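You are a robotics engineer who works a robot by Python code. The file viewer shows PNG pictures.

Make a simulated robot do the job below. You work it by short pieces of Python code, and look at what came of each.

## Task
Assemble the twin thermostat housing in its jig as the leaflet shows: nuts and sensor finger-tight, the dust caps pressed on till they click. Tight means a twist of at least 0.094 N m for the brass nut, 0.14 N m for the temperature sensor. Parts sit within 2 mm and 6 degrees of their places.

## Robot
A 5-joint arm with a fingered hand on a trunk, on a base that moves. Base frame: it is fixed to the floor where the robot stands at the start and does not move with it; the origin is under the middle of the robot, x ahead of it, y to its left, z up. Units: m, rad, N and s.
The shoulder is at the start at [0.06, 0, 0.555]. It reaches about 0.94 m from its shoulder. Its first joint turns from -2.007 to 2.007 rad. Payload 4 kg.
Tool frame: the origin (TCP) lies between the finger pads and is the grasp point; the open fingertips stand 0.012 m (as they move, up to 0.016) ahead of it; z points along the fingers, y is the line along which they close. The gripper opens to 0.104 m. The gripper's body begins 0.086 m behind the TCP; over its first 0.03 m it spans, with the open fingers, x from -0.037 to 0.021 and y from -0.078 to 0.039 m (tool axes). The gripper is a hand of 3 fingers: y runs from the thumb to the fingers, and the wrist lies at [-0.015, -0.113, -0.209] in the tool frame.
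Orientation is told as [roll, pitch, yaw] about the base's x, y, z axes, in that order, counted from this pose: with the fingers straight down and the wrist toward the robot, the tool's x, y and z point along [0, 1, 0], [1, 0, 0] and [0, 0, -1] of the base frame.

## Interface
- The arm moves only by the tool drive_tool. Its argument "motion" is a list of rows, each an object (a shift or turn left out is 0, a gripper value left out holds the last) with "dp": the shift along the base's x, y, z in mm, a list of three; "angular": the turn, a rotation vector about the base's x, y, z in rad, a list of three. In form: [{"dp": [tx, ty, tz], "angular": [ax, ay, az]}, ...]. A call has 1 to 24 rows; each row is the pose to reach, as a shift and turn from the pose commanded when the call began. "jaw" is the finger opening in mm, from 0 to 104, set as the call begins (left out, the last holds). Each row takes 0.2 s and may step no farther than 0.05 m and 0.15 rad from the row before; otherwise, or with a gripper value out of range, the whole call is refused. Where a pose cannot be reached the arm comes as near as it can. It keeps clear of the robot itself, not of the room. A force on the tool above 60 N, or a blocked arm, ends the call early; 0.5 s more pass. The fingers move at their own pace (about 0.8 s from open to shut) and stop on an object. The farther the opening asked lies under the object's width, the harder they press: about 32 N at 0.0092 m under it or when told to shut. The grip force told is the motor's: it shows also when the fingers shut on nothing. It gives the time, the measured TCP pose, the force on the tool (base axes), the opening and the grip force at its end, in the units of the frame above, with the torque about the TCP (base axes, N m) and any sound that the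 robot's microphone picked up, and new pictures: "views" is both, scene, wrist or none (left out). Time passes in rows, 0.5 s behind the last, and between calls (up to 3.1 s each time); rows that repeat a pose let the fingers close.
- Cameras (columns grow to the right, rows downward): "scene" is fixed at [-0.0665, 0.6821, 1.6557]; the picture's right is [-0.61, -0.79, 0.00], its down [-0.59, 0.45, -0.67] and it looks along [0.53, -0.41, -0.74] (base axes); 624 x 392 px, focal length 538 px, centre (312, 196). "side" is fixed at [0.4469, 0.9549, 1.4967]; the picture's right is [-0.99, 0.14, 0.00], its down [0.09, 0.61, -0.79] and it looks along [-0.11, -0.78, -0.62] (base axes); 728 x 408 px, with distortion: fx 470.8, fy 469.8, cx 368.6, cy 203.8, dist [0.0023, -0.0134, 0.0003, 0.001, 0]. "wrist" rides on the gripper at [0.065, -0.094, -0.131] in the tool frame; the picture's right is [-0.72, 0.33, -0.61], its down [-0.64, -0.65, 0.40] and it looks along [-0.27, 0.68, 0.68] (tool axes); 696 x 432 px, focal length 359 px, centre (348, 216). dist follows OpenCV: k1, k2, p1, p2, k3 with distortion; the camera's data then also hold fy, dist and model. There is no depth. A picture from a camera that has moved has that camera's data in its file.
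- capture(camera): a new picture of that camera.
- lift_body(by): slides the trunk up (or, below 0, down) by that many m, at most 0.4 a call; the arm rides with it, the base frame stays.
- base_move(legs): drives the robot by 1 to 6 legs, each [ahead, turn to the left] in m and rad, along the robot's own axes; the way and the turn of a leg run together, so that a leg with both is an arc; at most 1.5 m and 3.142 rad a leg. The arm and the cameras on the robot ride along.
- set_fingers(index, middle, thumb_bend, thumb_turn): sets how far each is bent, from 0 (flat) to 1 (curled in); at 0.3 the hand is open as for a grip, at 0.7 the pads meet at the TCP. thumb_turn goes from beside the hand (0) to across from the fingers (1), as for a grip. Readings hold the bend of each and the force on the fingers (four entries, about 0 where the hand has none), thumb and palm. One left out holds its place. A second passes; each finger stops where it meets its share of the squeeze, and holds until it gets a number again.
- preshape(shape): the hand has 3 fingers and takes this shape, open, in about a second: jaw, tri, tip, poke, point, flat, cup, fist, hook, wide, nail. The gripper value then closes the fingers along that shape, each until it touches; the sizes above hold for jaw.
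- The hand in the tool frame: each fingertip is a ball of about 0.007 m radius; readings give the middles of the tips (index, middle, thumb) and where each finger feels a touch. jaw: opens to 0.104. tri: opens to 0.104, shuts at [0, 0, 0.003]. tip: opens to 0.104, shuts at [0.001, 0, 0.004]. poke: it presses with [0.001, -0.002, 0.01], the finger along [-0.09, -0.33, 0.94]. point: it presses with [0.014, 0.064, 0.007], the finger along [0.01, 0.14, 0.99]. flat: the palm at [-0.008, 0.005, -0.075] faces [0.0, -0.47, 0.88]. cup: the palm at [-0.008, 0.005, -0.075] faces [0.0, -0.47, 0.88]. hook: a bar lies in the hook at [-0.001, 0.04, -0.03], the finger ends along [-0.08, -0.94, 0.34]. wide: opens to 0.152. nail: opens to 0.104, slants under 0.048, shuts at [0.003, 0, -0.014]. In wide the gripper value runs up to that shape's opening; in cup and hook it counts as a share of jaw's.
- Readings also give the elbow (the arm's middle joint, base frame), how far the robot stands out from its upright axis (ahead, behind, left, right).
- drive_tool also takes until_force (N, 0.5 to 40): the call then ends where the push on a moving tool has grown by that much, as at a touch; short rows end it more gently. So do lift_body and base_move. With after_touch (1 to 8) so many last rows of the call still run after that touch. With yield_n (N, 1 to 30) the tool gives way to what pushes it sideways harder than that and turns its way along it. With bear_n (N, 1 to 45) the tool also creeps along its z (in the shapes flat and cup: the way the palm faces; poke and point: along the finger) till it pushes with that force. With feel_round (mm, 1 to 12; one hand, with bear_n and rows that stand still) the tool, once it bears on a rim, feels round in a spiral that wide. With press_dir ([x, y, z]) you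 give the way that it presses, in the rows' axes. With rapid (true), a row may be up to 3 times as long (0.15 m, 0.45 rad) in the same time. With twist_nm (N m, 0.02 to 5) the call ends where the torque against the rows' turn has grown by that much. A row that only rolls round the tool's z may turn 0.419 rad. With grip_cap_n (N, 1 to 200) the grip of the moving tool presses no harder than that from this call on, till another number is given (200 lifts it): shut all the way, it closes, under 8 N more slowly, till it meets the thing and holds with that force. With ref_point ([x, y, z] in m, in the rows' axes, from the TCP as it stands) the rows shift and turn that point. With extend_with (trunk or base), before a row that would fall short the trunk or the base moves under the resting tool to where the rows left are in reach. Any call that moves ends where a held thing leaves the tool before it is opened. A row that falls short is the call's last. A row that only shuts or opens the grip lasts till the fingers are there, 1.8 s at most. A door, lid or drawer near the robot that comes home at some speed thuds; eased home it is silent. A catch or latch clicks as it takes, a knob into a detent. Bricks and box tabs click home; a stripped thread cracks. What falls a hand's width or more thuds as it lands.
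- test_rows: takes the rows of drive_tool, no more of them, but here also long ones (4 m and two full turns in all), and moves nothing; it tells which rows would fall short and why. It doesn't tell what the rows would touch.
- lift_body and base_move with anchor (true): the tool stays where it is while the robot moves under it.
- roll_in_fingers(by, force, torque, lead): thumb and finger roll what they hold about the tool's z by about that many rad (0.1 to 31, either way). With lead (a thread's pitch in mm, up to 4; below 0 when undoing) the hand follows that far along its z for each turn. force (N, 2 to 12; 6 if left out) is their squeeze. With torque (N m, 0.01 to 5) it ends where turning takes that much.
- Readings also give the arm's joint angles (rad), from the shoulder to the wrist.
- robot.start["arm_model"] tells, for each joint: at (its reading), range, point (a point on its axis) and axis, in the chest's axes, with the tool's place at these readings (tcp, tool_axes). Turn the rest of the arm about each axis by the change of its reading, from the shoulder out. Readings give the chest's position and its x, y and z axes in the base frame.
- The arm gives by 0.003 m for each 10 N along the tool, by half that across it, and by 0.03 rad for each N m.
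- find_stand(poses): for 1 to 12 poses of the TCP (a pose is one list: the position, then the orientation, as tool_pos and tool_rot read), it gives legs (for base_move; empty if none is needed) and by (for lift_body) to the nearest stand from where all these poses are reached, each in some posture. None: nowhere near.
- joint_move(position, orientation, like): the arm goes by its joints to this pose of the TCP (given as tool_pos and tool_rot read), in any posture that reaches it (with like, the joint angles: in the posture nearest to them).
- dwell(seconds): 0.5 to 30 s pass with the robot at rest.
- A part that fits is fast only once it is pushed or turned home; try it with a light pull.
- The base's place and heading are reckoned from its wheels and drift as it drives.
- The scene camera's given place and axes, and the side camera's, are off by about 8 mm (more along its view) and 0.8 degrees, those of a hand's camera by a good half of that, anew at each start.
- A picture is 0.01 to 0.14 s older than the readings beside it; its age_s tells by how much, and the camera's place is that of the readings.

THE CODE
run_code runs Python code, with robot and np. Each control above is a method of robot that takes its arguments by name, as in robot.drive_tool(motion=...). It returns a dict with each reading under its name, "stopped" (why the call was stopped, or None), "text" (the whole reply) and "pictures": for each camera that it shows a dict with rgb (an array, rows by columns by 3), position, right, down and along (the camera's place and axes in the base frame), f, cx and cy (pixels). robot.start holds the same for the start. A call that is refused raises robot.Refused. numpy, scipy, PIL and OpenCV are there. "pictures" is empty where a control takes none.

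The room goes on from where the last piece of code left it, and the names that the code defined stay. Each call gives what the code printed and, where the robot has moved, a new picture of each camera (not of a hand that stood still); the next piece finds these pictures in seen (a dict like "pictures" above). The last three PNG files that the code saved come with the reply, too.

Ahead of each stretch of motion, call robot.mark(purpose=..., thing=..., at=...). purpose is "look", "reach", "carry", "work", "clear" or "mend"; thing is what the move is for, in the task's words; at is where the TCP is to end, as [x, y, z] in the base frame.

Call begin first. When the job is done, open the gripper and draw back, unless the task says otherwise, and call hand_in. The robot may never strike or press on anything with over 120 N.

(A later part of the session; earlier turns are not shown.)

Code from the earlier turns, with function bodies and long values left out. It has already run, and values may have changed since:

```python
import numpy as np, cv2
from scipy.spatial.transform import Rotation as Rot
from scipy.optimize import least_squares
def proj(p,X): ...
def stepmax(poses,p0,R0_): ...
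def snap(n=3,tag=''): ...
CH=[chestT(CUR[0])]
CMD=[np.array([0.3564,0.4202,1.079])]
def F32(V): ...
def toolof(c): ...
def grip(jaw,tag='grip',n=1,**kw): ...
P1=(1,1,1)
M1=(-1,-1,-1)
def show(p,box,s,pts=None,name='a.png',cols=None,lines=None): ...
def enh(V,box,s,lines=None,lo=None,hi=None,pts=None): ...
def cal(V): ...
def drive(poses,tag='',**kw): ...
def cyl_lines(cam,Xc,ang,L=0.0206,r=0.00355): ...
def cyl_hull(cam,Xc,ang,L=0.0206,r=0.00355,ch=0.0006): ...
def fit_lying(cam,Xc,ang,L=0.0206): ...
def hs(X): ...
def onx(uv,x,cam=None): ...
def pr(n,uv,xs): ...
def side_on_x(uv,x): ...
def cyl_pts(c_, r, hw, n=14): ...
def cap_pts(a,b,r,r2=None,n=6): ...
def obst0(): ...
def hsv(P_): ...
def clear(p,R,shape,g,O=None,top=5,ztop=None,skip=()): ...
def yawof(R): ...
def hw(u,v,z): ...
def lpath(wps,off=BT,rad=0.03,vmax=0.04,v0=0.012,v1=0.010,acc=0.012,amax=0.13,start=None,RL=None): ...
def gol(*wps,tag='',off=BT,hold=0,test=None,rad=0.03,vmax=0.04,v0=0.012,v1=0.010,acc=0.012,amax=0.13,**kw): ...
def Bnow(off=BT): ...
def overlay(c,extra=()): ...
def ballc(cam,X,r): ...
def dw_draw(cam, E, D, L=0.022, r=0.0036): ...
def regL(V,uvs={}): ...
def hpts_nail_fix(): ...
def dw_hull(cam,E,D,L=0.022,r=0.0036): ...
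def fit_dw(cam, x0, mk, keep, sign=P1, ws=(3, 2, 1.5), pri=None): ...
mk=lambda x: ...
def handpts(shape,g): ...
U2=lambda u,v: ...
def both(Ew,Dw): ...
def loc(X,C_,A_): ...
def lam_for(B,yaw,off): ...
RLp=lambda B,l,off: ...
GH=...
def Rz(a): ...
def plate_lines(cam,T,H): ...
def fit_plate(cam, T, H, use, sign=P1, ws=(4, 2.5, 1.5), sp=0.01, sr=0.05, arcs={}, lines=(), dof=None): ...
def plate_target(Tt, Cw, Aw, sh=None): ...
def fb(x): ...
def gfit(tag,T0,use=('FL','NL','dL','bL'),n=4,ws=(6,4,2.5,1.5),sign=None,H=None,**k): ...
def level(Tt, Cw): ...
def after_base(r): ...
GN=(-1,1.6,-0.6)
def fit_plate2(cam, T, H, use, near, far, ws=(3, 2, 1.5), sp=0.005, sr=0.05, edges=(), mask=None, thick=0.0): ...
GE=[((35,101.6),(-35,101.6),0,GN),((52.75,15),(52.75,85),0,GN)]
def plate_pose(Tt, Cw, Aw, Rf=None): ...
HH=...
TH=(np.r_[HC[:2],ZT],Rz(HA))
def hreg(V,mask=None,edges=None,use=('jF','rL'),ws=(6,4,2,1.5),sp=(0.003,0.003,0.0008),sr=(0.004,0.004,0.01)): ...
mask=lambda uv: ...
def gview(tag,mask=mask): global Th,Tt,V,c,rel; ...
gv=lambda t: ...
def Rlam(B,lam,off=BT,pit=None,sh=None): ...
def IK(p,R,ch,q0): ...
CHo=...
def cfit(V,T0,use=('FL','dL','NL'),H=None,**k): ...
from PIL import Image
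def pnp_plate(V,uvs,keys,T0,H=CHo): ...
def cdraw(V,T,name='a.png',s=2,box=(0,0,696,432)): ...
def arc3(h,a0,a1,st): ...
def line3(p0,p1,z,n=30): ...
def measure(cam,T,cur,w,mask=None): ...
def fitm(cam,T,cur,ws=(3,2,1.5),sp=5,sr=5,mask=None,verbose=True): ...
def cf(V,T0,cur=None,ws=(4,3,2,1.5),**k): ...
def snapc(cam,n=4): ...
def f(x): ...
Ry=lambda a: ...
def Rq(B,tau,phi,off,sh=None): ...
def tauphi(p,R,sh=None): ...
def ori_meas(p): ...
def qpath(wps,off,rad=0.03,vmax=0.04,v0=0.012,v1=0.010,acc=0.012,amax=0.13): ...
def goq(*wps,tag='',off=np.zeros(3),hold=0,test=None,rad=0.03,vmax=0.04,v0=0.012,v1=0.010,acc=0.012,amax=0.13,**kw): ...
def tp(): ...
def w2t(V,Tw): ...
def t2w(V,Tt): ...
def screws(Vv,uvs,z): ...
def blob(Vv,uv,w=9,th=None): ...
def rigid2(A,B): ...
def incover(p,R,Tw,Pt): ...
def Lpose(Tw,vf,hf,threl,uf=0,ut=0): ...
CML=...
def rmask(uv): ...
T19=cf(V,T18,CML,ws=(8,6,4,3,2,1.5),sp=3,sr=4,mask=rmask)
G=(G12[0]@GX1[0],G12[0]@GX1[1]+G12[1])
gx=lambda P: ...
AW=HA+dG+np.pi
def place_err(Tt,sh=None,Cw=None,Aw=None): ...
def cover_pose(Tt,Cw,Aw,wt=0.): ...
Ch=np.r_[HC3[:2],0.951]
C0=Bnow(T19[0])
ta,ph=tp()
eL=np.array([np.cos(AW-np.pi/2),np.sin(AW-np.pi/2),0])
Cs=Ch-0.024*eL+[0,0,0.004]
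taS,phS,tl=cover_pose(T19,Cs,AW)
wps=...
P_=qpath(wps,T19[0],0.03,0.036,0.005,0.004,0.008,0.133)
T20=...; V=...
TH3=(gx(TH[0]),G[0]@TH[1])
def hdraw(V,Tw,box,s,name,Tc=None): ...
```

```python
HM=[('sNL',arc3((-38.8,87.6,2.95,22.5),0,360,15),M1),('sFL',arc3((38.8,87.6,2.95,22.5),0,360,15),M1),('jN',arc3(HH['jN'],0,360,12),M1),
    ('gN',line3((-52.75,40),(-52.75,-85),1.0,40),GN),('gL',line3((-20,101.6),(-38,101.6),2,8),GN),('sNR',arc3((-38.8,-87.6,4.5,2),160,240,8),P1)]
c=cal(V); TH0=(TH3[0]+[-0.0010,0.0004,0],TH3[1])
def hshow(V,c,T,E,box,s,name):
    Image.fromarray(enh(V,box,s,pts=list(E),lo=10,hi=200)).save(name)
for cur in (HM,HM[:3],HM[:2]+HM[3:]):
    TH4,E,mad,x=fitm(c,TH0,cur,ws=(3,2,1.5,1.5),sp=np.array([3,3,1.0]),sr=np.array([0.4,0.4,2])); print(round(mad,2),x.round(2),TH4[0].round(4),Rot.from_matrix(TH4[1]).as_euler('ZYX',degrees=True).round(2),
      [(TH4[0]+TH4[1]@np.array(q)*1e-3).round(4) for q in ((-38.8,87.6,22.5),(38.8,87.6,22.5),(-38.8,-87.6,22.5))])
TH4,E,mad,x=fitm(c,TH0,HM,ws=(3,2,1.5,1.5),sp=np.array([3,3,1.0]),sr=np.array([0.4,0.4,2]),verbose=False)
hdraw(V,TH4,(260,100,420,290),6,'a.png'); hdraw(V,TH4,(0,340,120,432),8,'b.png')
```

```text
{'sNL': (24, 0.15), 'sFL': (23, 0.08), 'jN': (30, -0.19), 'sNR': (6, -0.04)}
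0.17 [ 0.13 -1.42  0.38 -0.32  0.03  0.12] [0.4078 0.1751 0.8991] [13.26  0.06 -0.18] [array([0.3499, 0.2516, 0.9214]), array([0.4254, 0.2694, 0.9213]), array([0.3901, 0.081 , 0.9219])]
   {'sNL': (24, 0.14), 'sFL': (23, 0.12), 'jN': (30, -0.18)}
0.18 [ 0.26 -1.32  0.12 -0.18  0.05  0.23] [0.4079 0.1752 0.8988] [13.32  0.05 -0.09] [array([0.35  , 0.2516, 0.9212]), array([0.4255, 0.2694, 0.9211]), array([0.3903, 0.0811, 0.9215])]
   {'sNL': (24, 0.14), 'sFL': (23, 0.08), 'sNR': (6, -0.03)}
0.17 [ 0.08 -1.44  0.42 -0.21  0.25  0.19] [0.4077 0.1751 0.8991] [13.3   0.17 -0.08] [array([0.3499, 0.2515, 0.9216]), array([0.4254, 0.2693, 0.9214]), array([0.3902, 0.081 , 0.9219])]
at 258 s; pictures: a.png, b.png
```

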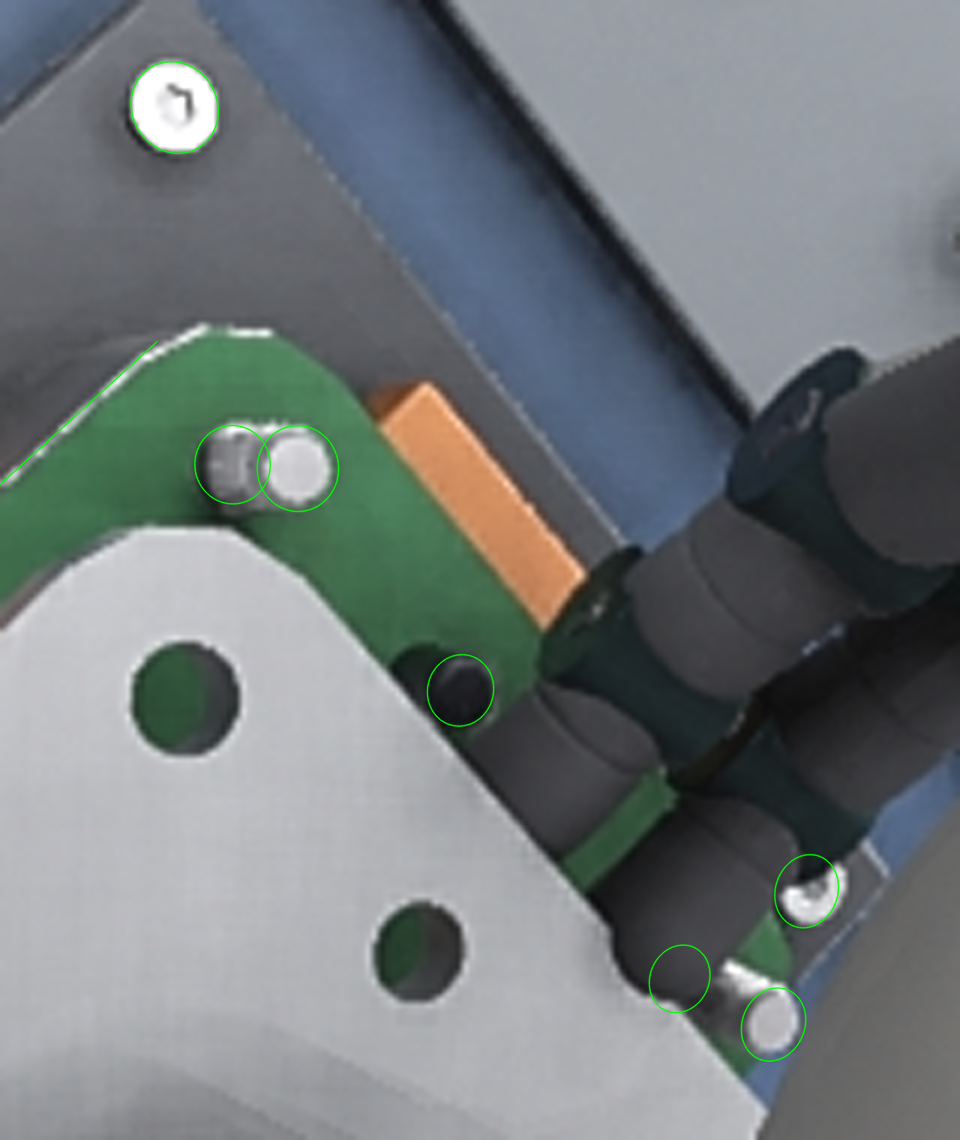

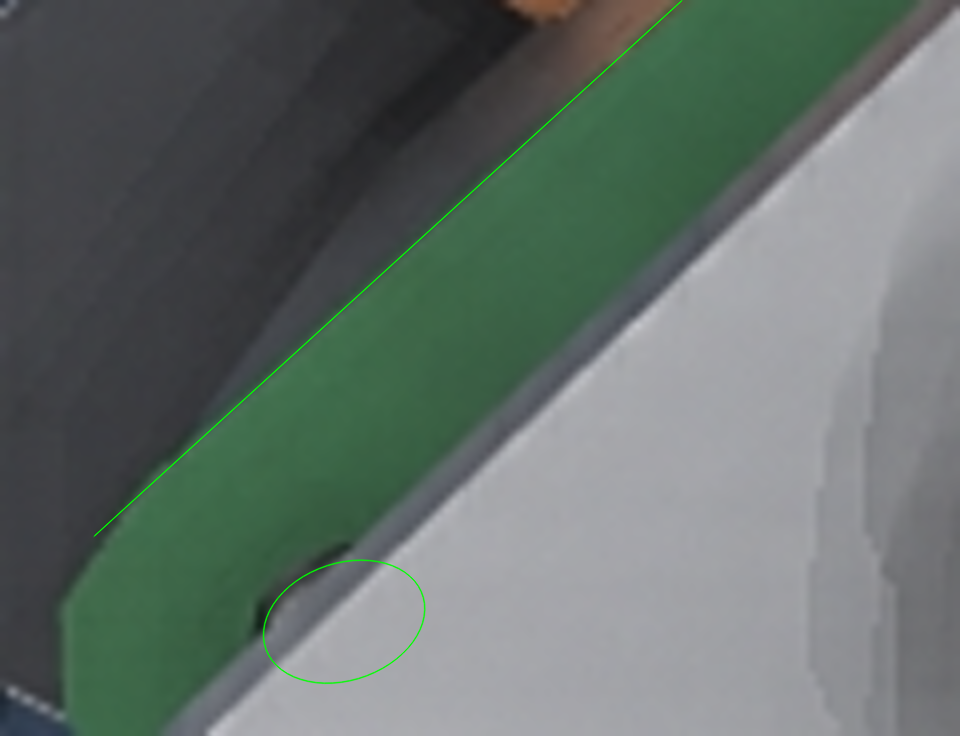

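```python
def cover_aim(V,Tt,THw,z,dv=0.,du=0.,wt=0.,dy=0.):
    # command that puts the held end's hole line over the left studs, underside z mm above the housing top
    pa,Ra=toolof(cal(V)); E=Tt[0]+Tt[1]@np.array([0,-87.6,-4])*1e-3; tgt=THw[0]+THw[1]@np.array([du,87.6+dv,z+4])*1e-3
    B=Bnow(E)+tgt-(pa+Ra@E); Rm=Ra@CMD[1].T; Aw=np.arctan2(THw[1][1,0],THw[1][0,0])+np.pi+np.radians(dy)
    def f(x):
        Rp=Rm@Rq(B,x[0],x[1],E)[1]@Tt[1]; return [np.sin(np.arctan2(-Rp[0,1],Rp[1,1])-Aw)*10,(Rp[2,0]-np.sin(np.radians(wt)))*10]
    so=least_squares(f,np.radians(tp())); Rp=Rm@Rq(B,*so.x,E)[1]@Tt[1]; print('aim',(B-Bnow(E)).round(4),np.degrees(so.x).round(2),'from',np.round(tp(),2),'tilt',np.degrees(np.arcsin(Rp[2,1])).round(2))
    return (B,*np.degrees(so.x)),E
def cover_rel(V,Tt,THw):
    Tw=t2w(V,Tt)
    for k in ('FR','NR','FL','NL'): print('  ',k,((Tw[0]+Tw[1]@np.array([*CHo[k][:2],-8])*1e-3-THw[0])@THw[1]*1e3).round(2))
cover_rel(V,T20,TH4)
W1,Eo=cover_aim(V,T20,TH4,24.8,wt=-0.7)
robot.mark(purpose='carry',thing='cover',at=[0.388,0.256,0.948])
r=goq((W1[0]+[0.001,-0.004,0.006],W1[1],W1[2]),W1,off=Eo,tag='cover over studs',rad=0.006,vmax=0.008,v0=0.004,v1=0.002,acc=0.002,hold=1)
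V=snap(3,'cv21'); V['ch']=CH[0]
T21=cf(V,T20,CML,ws=(3,2,1.5),sp=1,sr=1,mask=rmask); cover_rel(V,T21,TH4)
hdraw(V,TH4,(260,100,420,290),6,'a.png'); hdraw(V,TH4,(0,300,160,432),6,'b.png')
```

```text
FR [-37.1   62.    38.14]
   NR [40.5  61.73 39.13]
   FL [ -37.96 -112.05   58.19]
   NL [  39.63 -112.32   59.18]
aim [-0.0074  0.0242 -0.0139] [ 8.05 68.58] from [ 7.82 71.57] tilt 6.27
cover over studs | clock=259.3 pos=[0.3852, 0.2575, 0.9452] rot=[-0.156, 0.59, 1.828] force=[0.0, -0.1, -3.7] torque=[0.39, 0.1, -0.03] gap=0.0395 grip=14.0  
    touch: [[0.0092, 0.0252, 0.0054], [-0.0086, 0.0225, 0.007], [-0.0014, -0.0243, -0.0055]]
    joints allow a turn about the tool's z of: [0.0, 0.0]
   {'FR': (36, 0.06), 'dR': (28, 0.1), 'nRi': (55, 0.06), 'boi': (30, 0.19), 'eF': (35, 0.01), 'eR': (6, 0.12)}
cv21 mad 0.11 in hand [  8.78 -67.86  49.3 ] dx [ 0.41 -0.07 -0.12  0.25  0.37  0.3 ]
  tips [[9.7, -106.3, -4.8], [-8.4, -106.2, -1.8], [0.4, -59.5, 22.4]] world [0.4067 0.1752 0.9414] [   2.08   -9.25 -166.45]
   FR [-39.76  86.37  24.28]
   NR [37.83 86.47 25.27]
   FL [-39.78 -87.79  43.39]
   NL [ 37.81 -87.69  44.38]
at 259 s; pictures: scene, wrist, side, a.png, b.png
```

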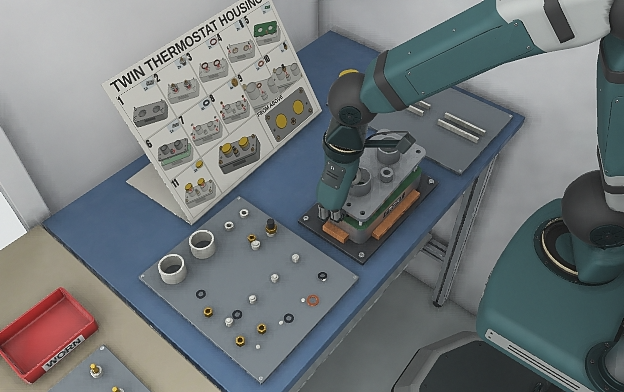

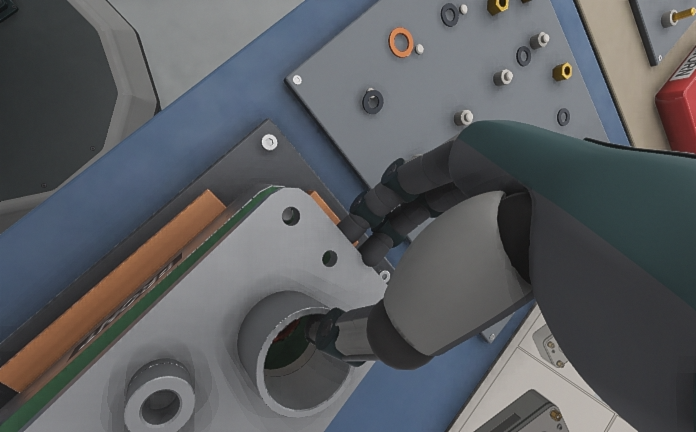

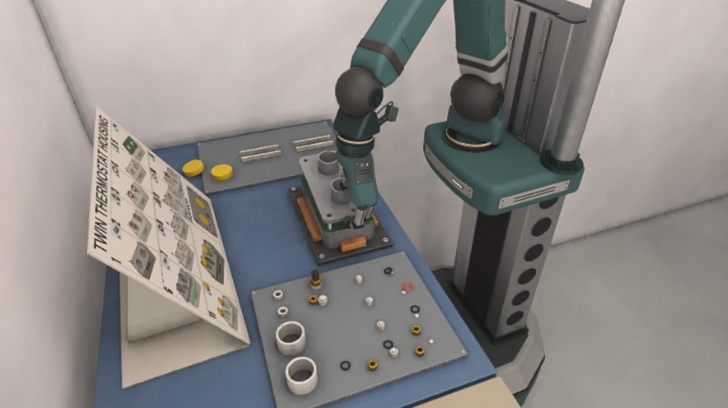

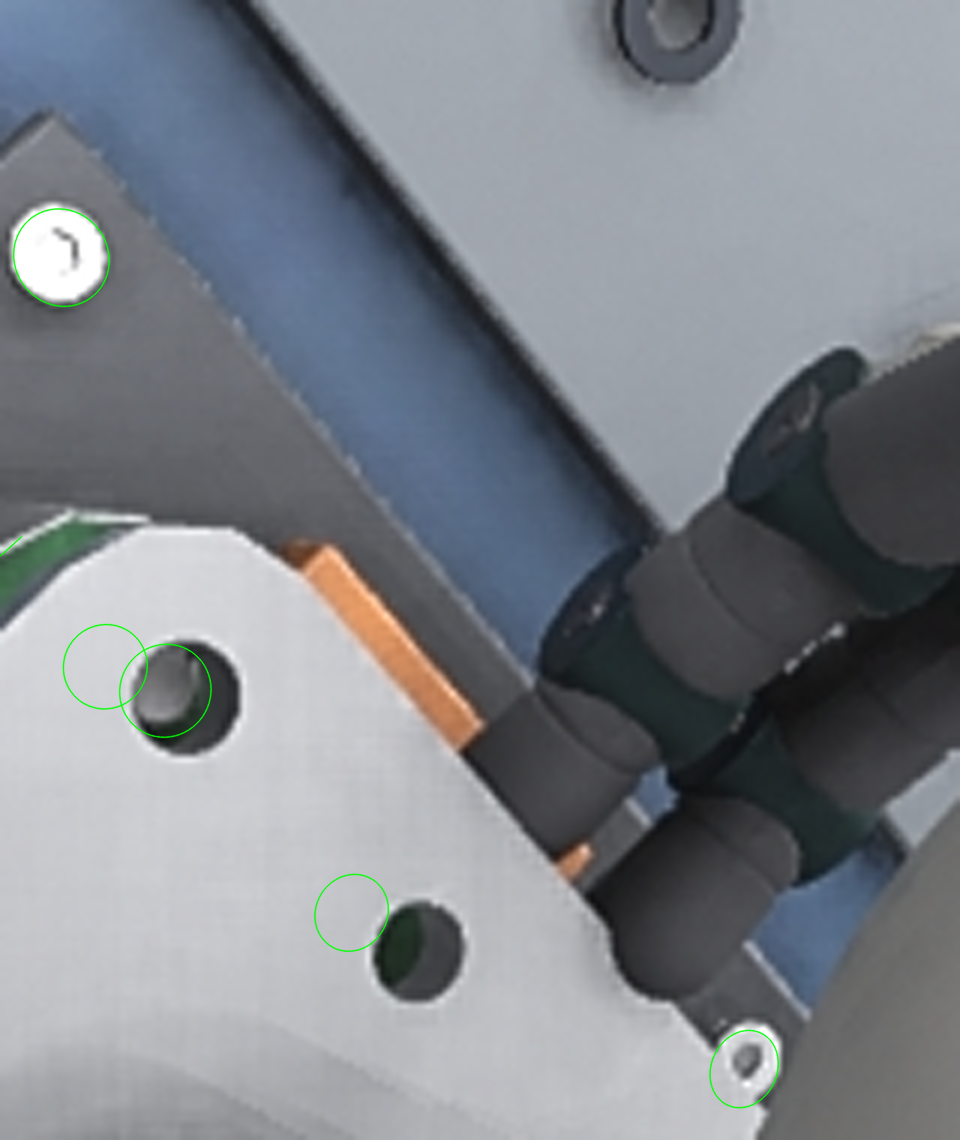

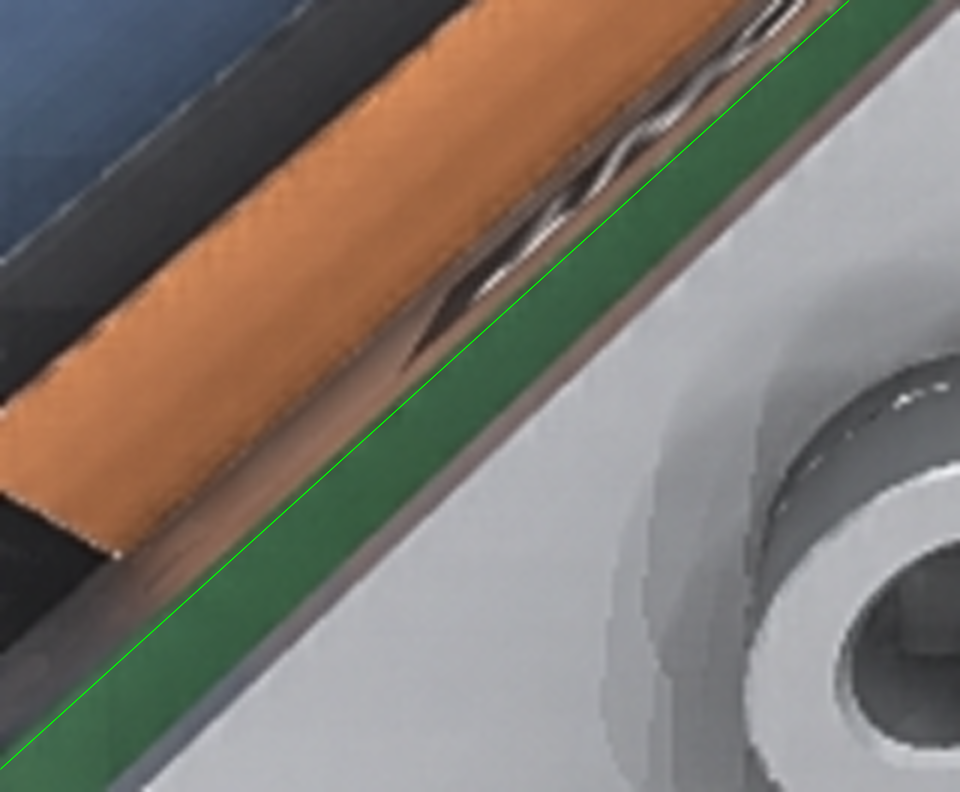

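```python
W1,Eo=cover_aim(V,T21,TH4,23.8,du=-0.2,dv=0.25,wt=-0.4); W2,_=cover_aim(V,T21,TH4,5.0,du=-0.2,dv=0.25,wt=-0.4)
poses=[Rq(W1[0]+[0,0,dz],*np.radians(W1[1:]),Eo) for dz in (0.0005,0,-0.001,-0.003,-0.006,-0.010,-0.014,-0.017,-0.0188)]
robot.mark(purpose='carry',thing='cover',at=[float(x) for x in poses[-1][0]])
r=drive(poses,'cover down',until_force=5); print(r['fingertips'],r['finger forces'])
V=snap(3,'cv22'); V['ch']=CH[0]
T22=cf(V,T21,CML[2:]+[('FR',arc3(CHo['FR'],0,360,10),P1)][:0],ws=(4,3,2,1.5),sp=1,sr=2,mask=rmask); cover_rel(V,T22,TH4)
hdraw(V,TH4,(260,100,420,290),6,'a.png'); cdraw(V,T22,'b.png')
```

```text
aim [ 0.0006  0.0012 -0.001 ] [ 7.75 68.49] from [ 8.05 68.58] tilt 6.57
aim [ 0.0006  0.0011 -0.0198] [ 7.75 68.49] from [ 8.05 68.58] tilt 6.57
cover down | clock=261.5 pos=[0.3877, 0.2595, 0.925] rot=[-0.154, 0.59, 1.828] force=[-1.8, 0.2, -3.2] torque=[0.41, 0.09, 0.01] gap=0.0394 grip=14.2  
    touch: [[0.0091, 0.0244, 0.0064], [-0.0081, 0.0236, 0.0081], [0.0006, -0.0235, -0.0056]]
    joints allow a turn about the tool's z of: [0.0, 0.0]
[[0.0088, 0.027, 0.0046], [-0.0094, 0.027, 0.0044], [0.0006, -0.0253, 0.0027]] [7.4, 10.4, 0.0, 0.1, 15.0, 0.1]
   {'nRi': (56, 0.05), 'boi': (30, 0.16), 'eF': (35, 0.06), 'eR': (6, -0.15)}
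cv22 mad 0.14 in hand [  9.8  -68.04  48.93] dx [ 1.02 -0.17 -0.37 -0.05  0.33  0.68]
  tips [[9.2, -104.4, -4.7], [-8.7, -106.3, -2.2], [-0.3, -59.7, 22.1]] world [0.4077 0.1768 0.9212] [   2.06   -9.14 -166.83]
   FR [-37.84  88.07   4.27]
   NR [39.75 87.66  5.28]
   FL [-39.   -86.11  23.11]
   NL [ 38.59 -86.52  24.12]
at 261 s; pictures: scene, wrist, side, a.png, b.png
```

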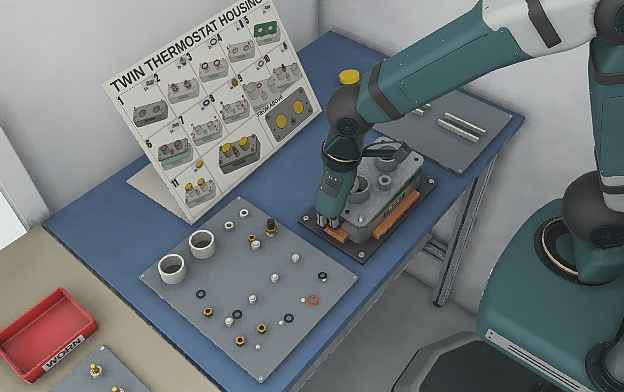

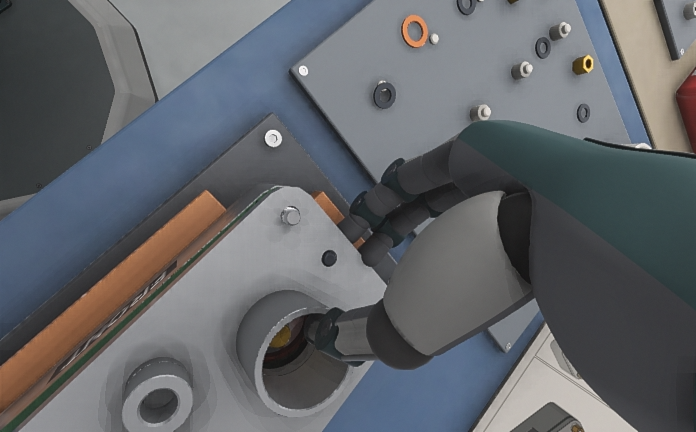

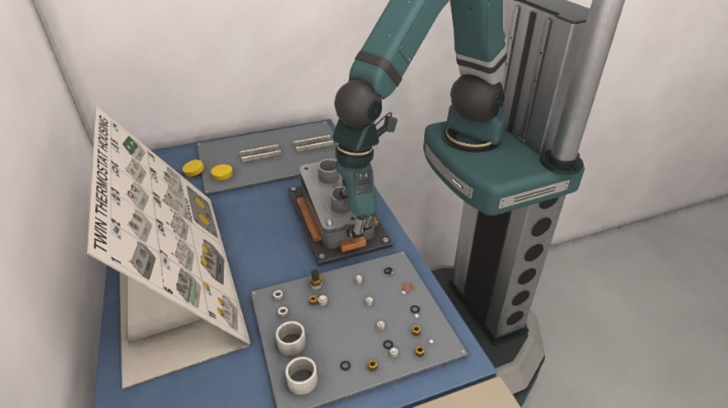

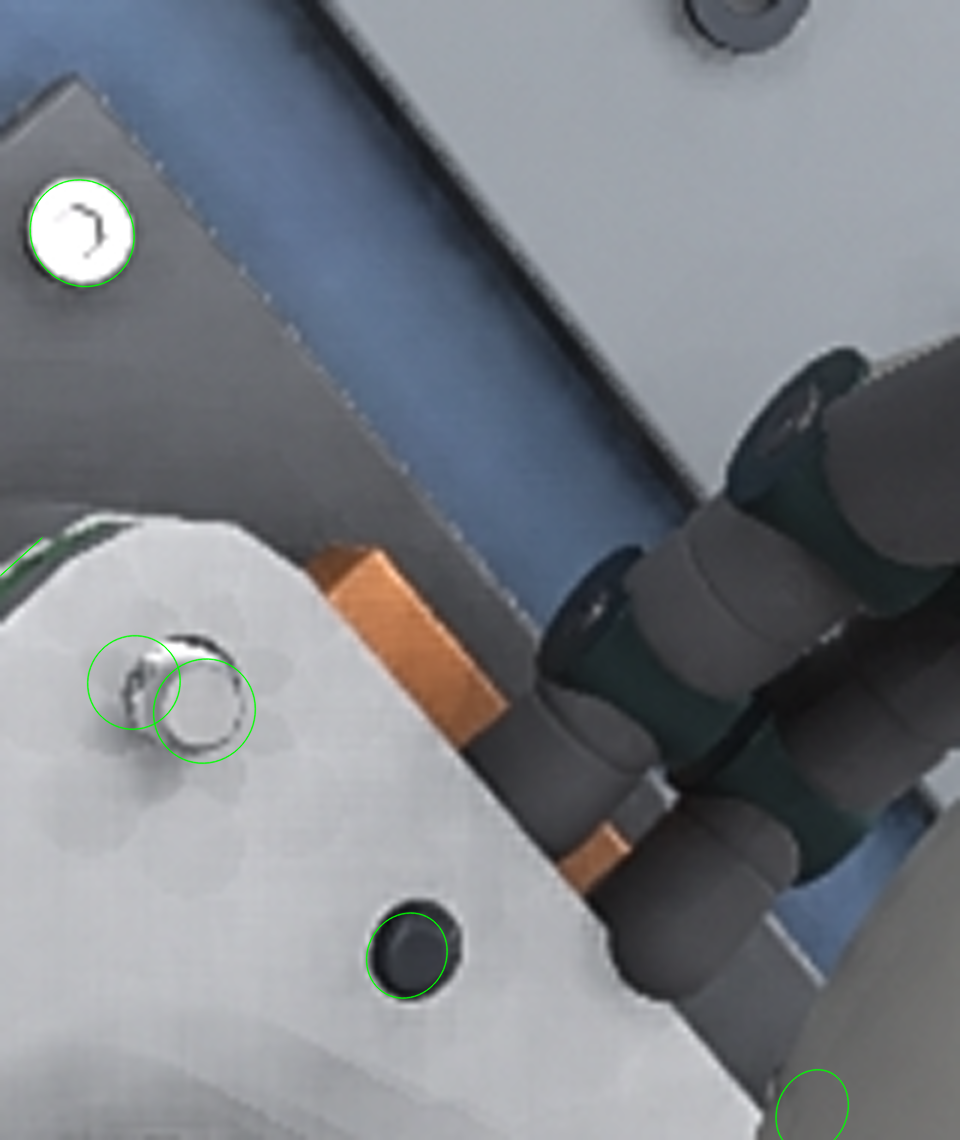

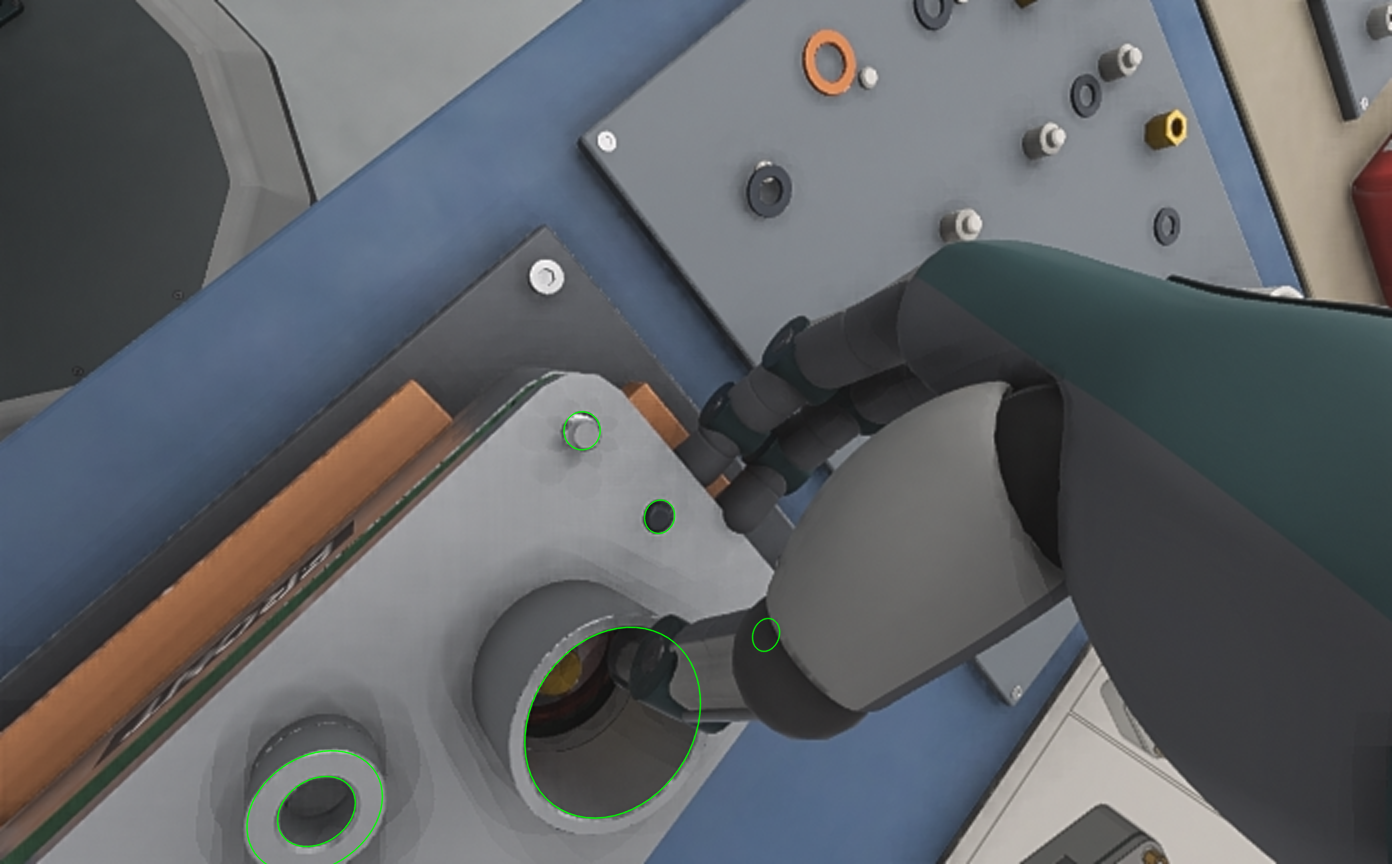

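```python
B0=Bnow(Eo); ta,ph=tp(); Hm=TH4[1]
poses=[Rq(B0+Hm@np.array(d)*1e-3,*np.radians([ta,ph]),Eo) for d in ((-0.3,-0.5,-0.7),(-0.4,-0.9,-1.6),(-0.4,-1.3,-2.6),(-0.4,-1.7,-3.6),(-0.4,-2.1,-4.6),(-0.4,-2.5,-5.6),(-0.4,-2.5,-5.6))]
robot.mark(purpose='carry',thing='cover',at=[float(x) for x in poses[-1][0]])
r=drive(poses,'close lid',until_force=11,grip_cap_n=10); print(r['fingertips'],r['finger forces'])
V=snap(3,'cv23'); V['ch']=CH[0]
Tl=(TH4[0]+[0,0,0.010],TH4[1]@Rz(np.pi)); cdraw(V,w2t(V,Tl),'a.png')
```

```text
close lid | clock=263.2 pos=[0.3868, 0.2593, 0.9232] rot=[-0.158, 0.588, 1.814] force=[0.7, 4.6, 4.7] torque=[0.65, 0.08, -0.03] gap=0.041 grip=10.1  
    touch: [[0.0075, 0.0241, 0.0058], [-0.0062, 0.0241, 0.0075], [-0.0001, -0.0268, -0.0072]]
    joints allow a turn about the tool's z of: [0.0, 0.0]
[[0.0074, 0.0282, 0.0026], [-0.008, 0.0254, 0.0025], [-0.0005, -0.0269, 0.0029]] [6.0, 18.0, 0.0, 0.0, 12.7, 0.0]
at 263 s; pictures: scene, wrist, side, a.png
```

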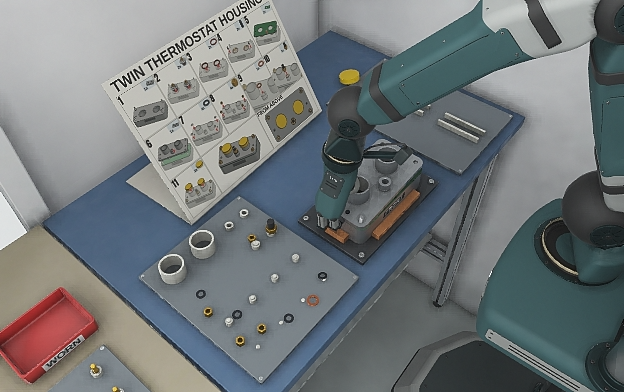

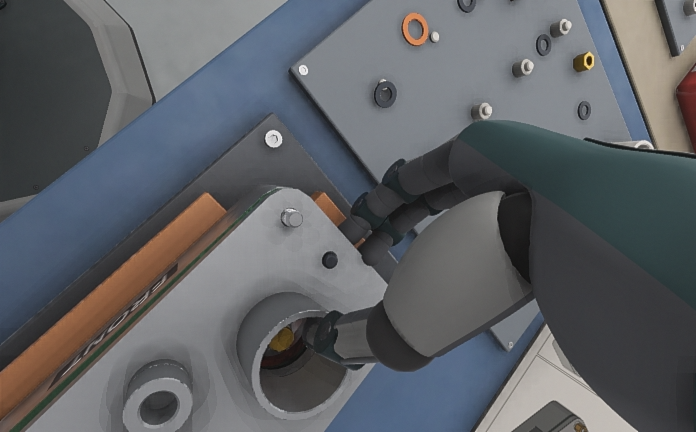

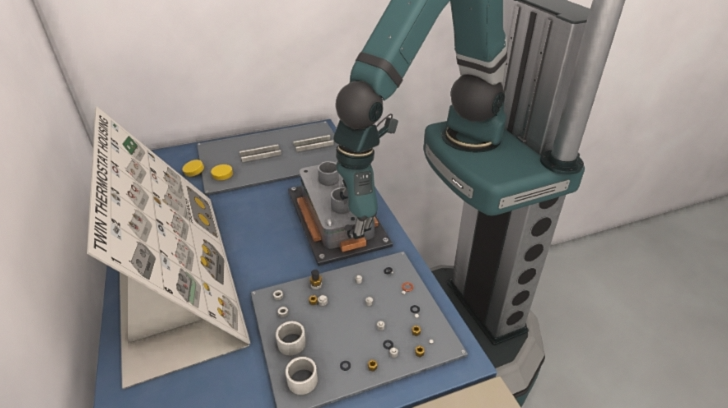

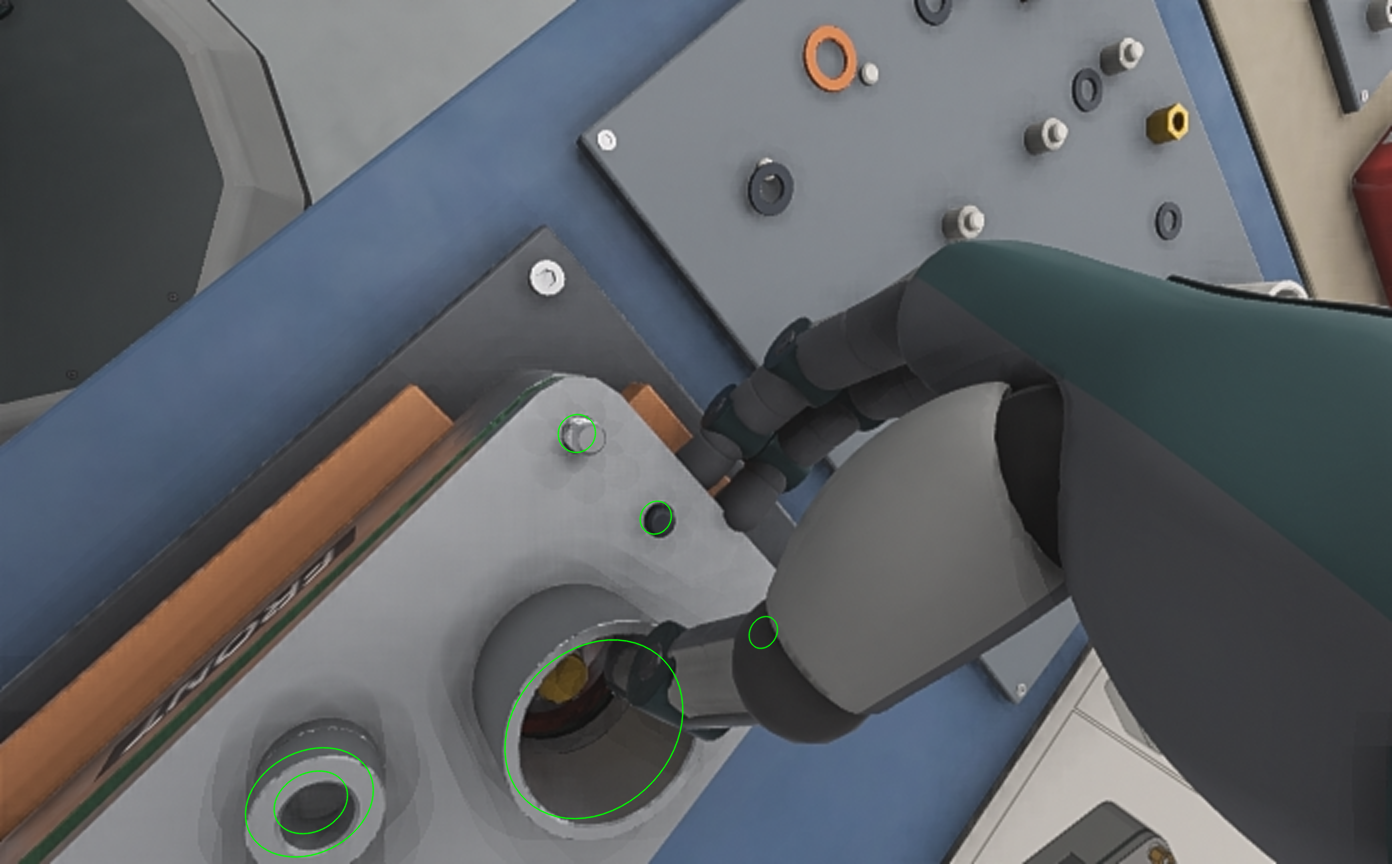

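```python
CMP=CML[3:]
T23=cf(V,T22,CMP,ws=(6,4,3,2,1.5),sp=2,sr=3,mask=rmask); cover_rel(V,T23,TH4)
Sd2=snapc('side'); Sc2=snapc('scene'); show(Sd2,(280,140,400,260),8,name='a.png'); show(Sc2,(310,130,440,260),8,name='b.png'); cdraw(V,T23,'c.png')
```

```text
{'nRi': (53, 0.04), 'boi': (30, 0.12), 'eF': (35, 0.04), 'eR': (6, -0.04)}
cv23 mad 0.11 in hand [  8.35 -67.3   51.37] dx [-1.45  0.73  2.44 -3.66 -2.09 -0.38]
  tips [[8.2, -106.8, -4.8], [-7.1, -105.8, -1.6], [-1.0, -59.4, 22.9]] world [0.4082 0.1759 0.9165] [   2.86   -5.77 -166.64]
   FR [-37.93  87.38   2.35]
   NR [39.65 87.43  4.44]
   FL [-38.14 -87.4   14.46]
   NL [ 39.43 -87.35  16.55]
at 263 s; pictures: a.png, b.png, c.png
```

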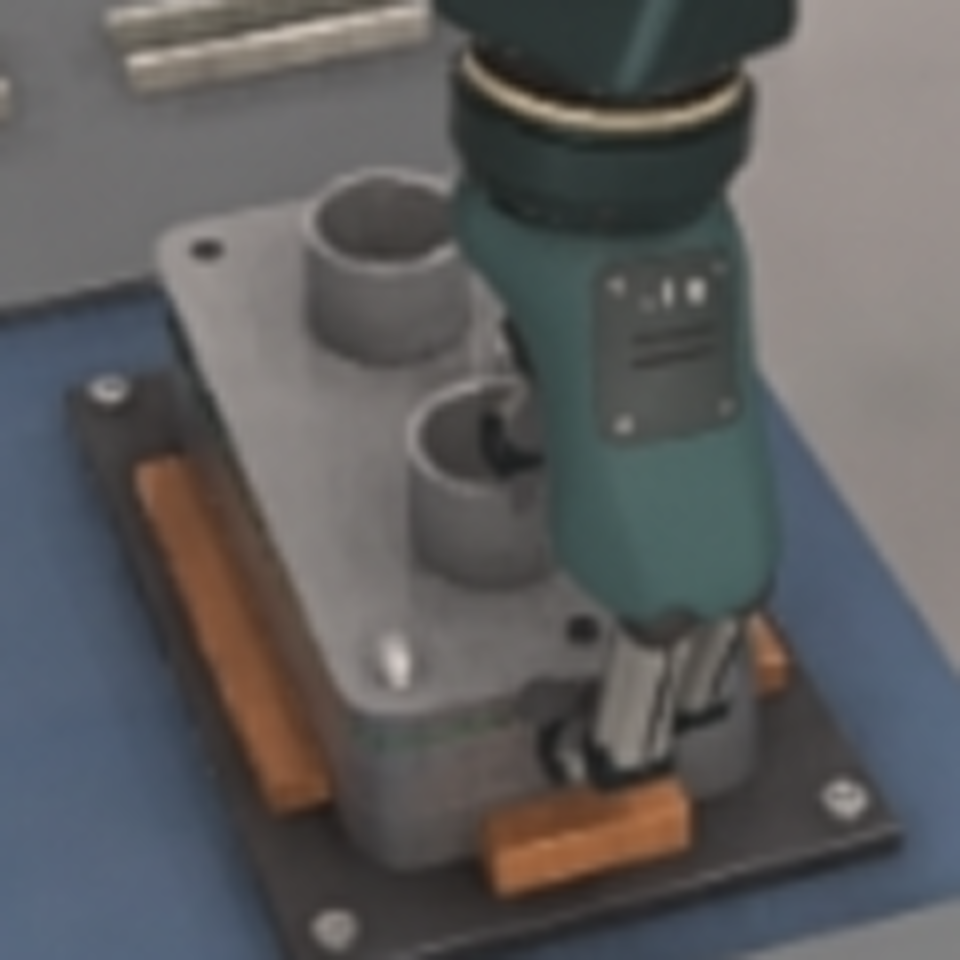

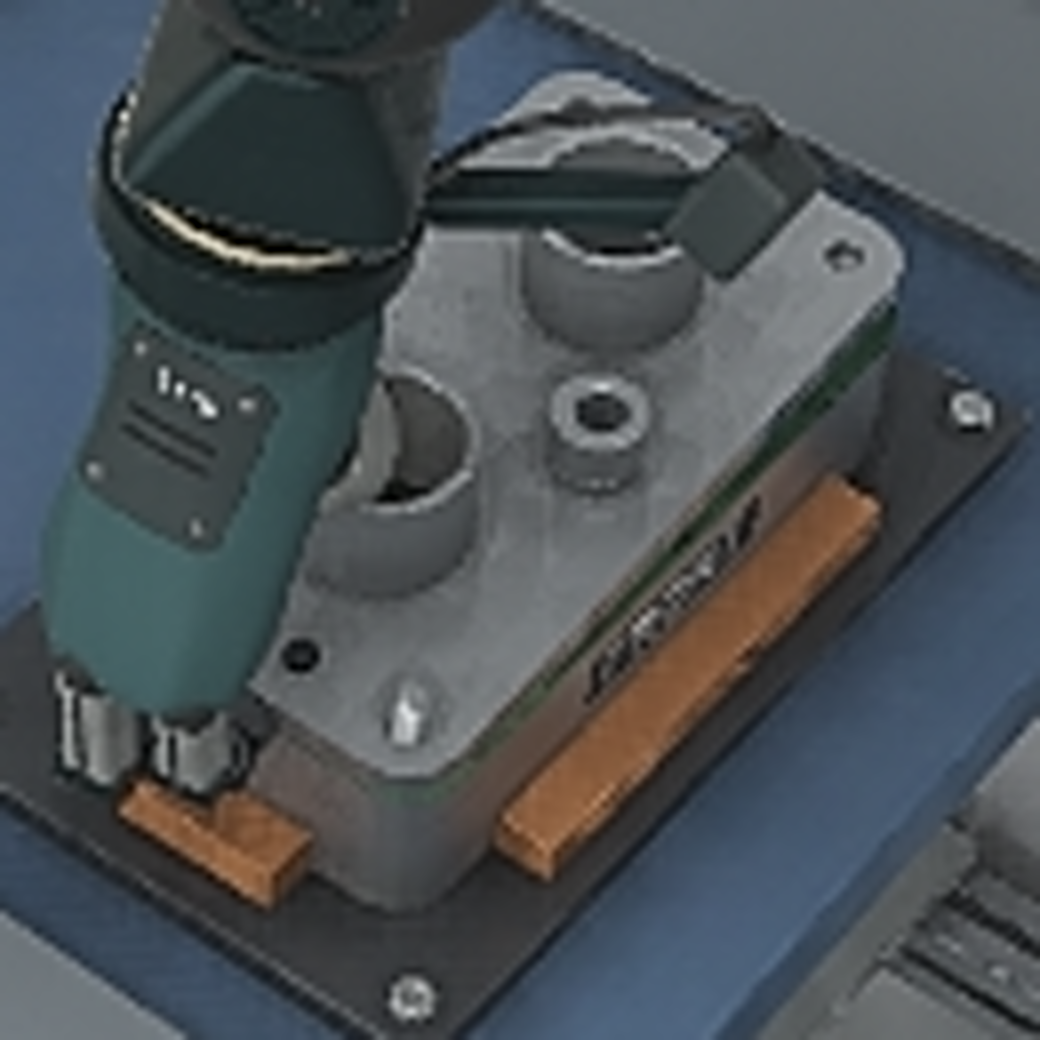

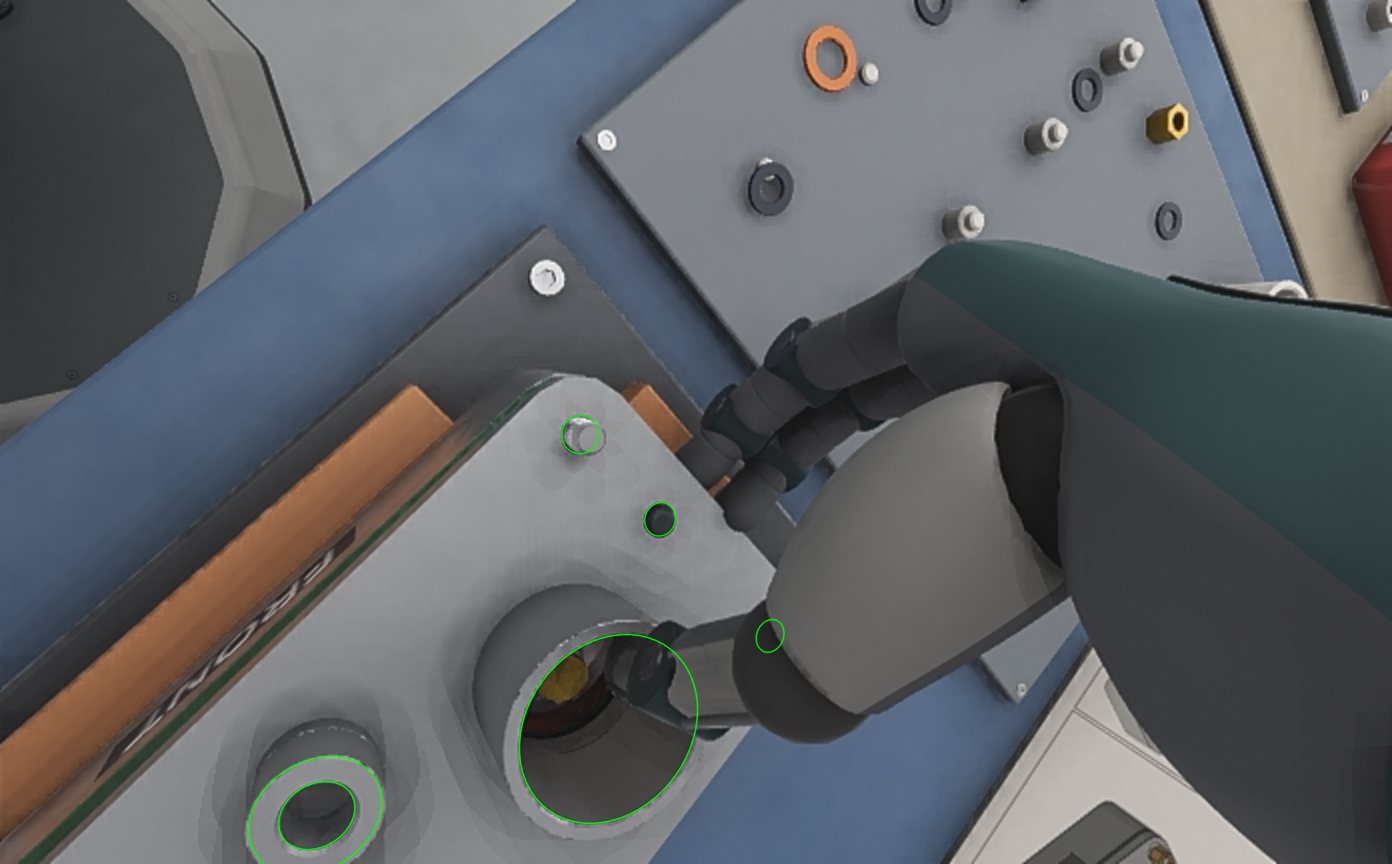

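```python
poses=[Rq(Bnow(Eo)+Hm@np.array(d)*1e-3,*np.radians([ta,ph]),Eo) for d in ((0,0.3,0.3),(0,0.6,0.8),(0,0.8,1.2))]
r=drive(poses,'slacken',grip_cap_n=3.5); print(r['fingertips'],r['finger forces'])
robot.mark(purpose='clear',thing='cover',at=[float(x) for x in CMD[0]])
r=grip(58,'open',n=2,grip_cap_n=20)
V=snap(3,'cv24'); V['ch']=CH[0]
T24=cf(V,w2t(V,Tl),CMP,ws=(6,4,3,2,1.5),sp=2,sr=3,mask=rmask); cover_rel(V,T24,TH4); cdraw(V,T24,'c.png')
```

```text
slacken | clock=264.2 pos=[0.3858, 0.2593, 0.9241] rot=[-0.155, 0.589, 1.824] force=[-1.1, 0.8, 3.2] torque=[0.4, 0.1, -0.05] gap=0.0422 grip=4.1  
    touch: [[0.0089, 0.0248, 0.007], [-0.0066, 0.0245, 0.0088], [-0.0001, -0.0274, -0.0041]]
    joints allow a turn about the tool's z of: [0.0, 0.0]
[[0.0082, 0.0295, 0.0045], [-0.008, 0.0254, 0.0025], [-0.0007, -0.0303, 0.0029]] [3.9, 14.7, 0.1, 0.1, 7.4, 0.0]
open | clock=266.5 pos=[0.3851, 0.2614, 0.9244] rot=[-0.152, 0.59, 1.824] force=[-0.3, -0.2, 1.0] torque=[0.05, -0.01, -0.02] gap=0.0587 grip=0.1  
    mean force: [0.04, -0.4, 0.49]
    joints allow a turn about the tool's z of: [0.0, 0.0]
   tips [[0.0075, 0.0353, 0.0038], [-0.0079, 0.0366, 0.0041], [-0.0006, -0.0374, 0.0027]] ff [0.1, 0.0, 0.0, 0.0, 0.1, 0.0]
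   {'nRi': (51, 0.01), 'boi': (30, 0.1), 'eF': (36, 0.03), 'eR': (8, 0.02)}
cv24 mad 0.12 in hand [  9.85 -65.06  59.83] dx [ 0.21  0.86 -0.3  -0.55 -0.56  0.14]
  tips [[8.5, -114.2, -9.8], [-6.7, -116.8, -8.9], [-0.7, -55.4, 32.7]] world [0.4073 0.1759 0.9088] [   0.29    0.26 -166.59]
   FR [-39.28  88.36   2.06]
   NR [38.32 88.57  2.44]
   FL [-38.81 -86.83   1.05]
   NL [ 38.79 -86.63   1.43]
at 267 s; pictures: scene, wrist, side, c.png
```

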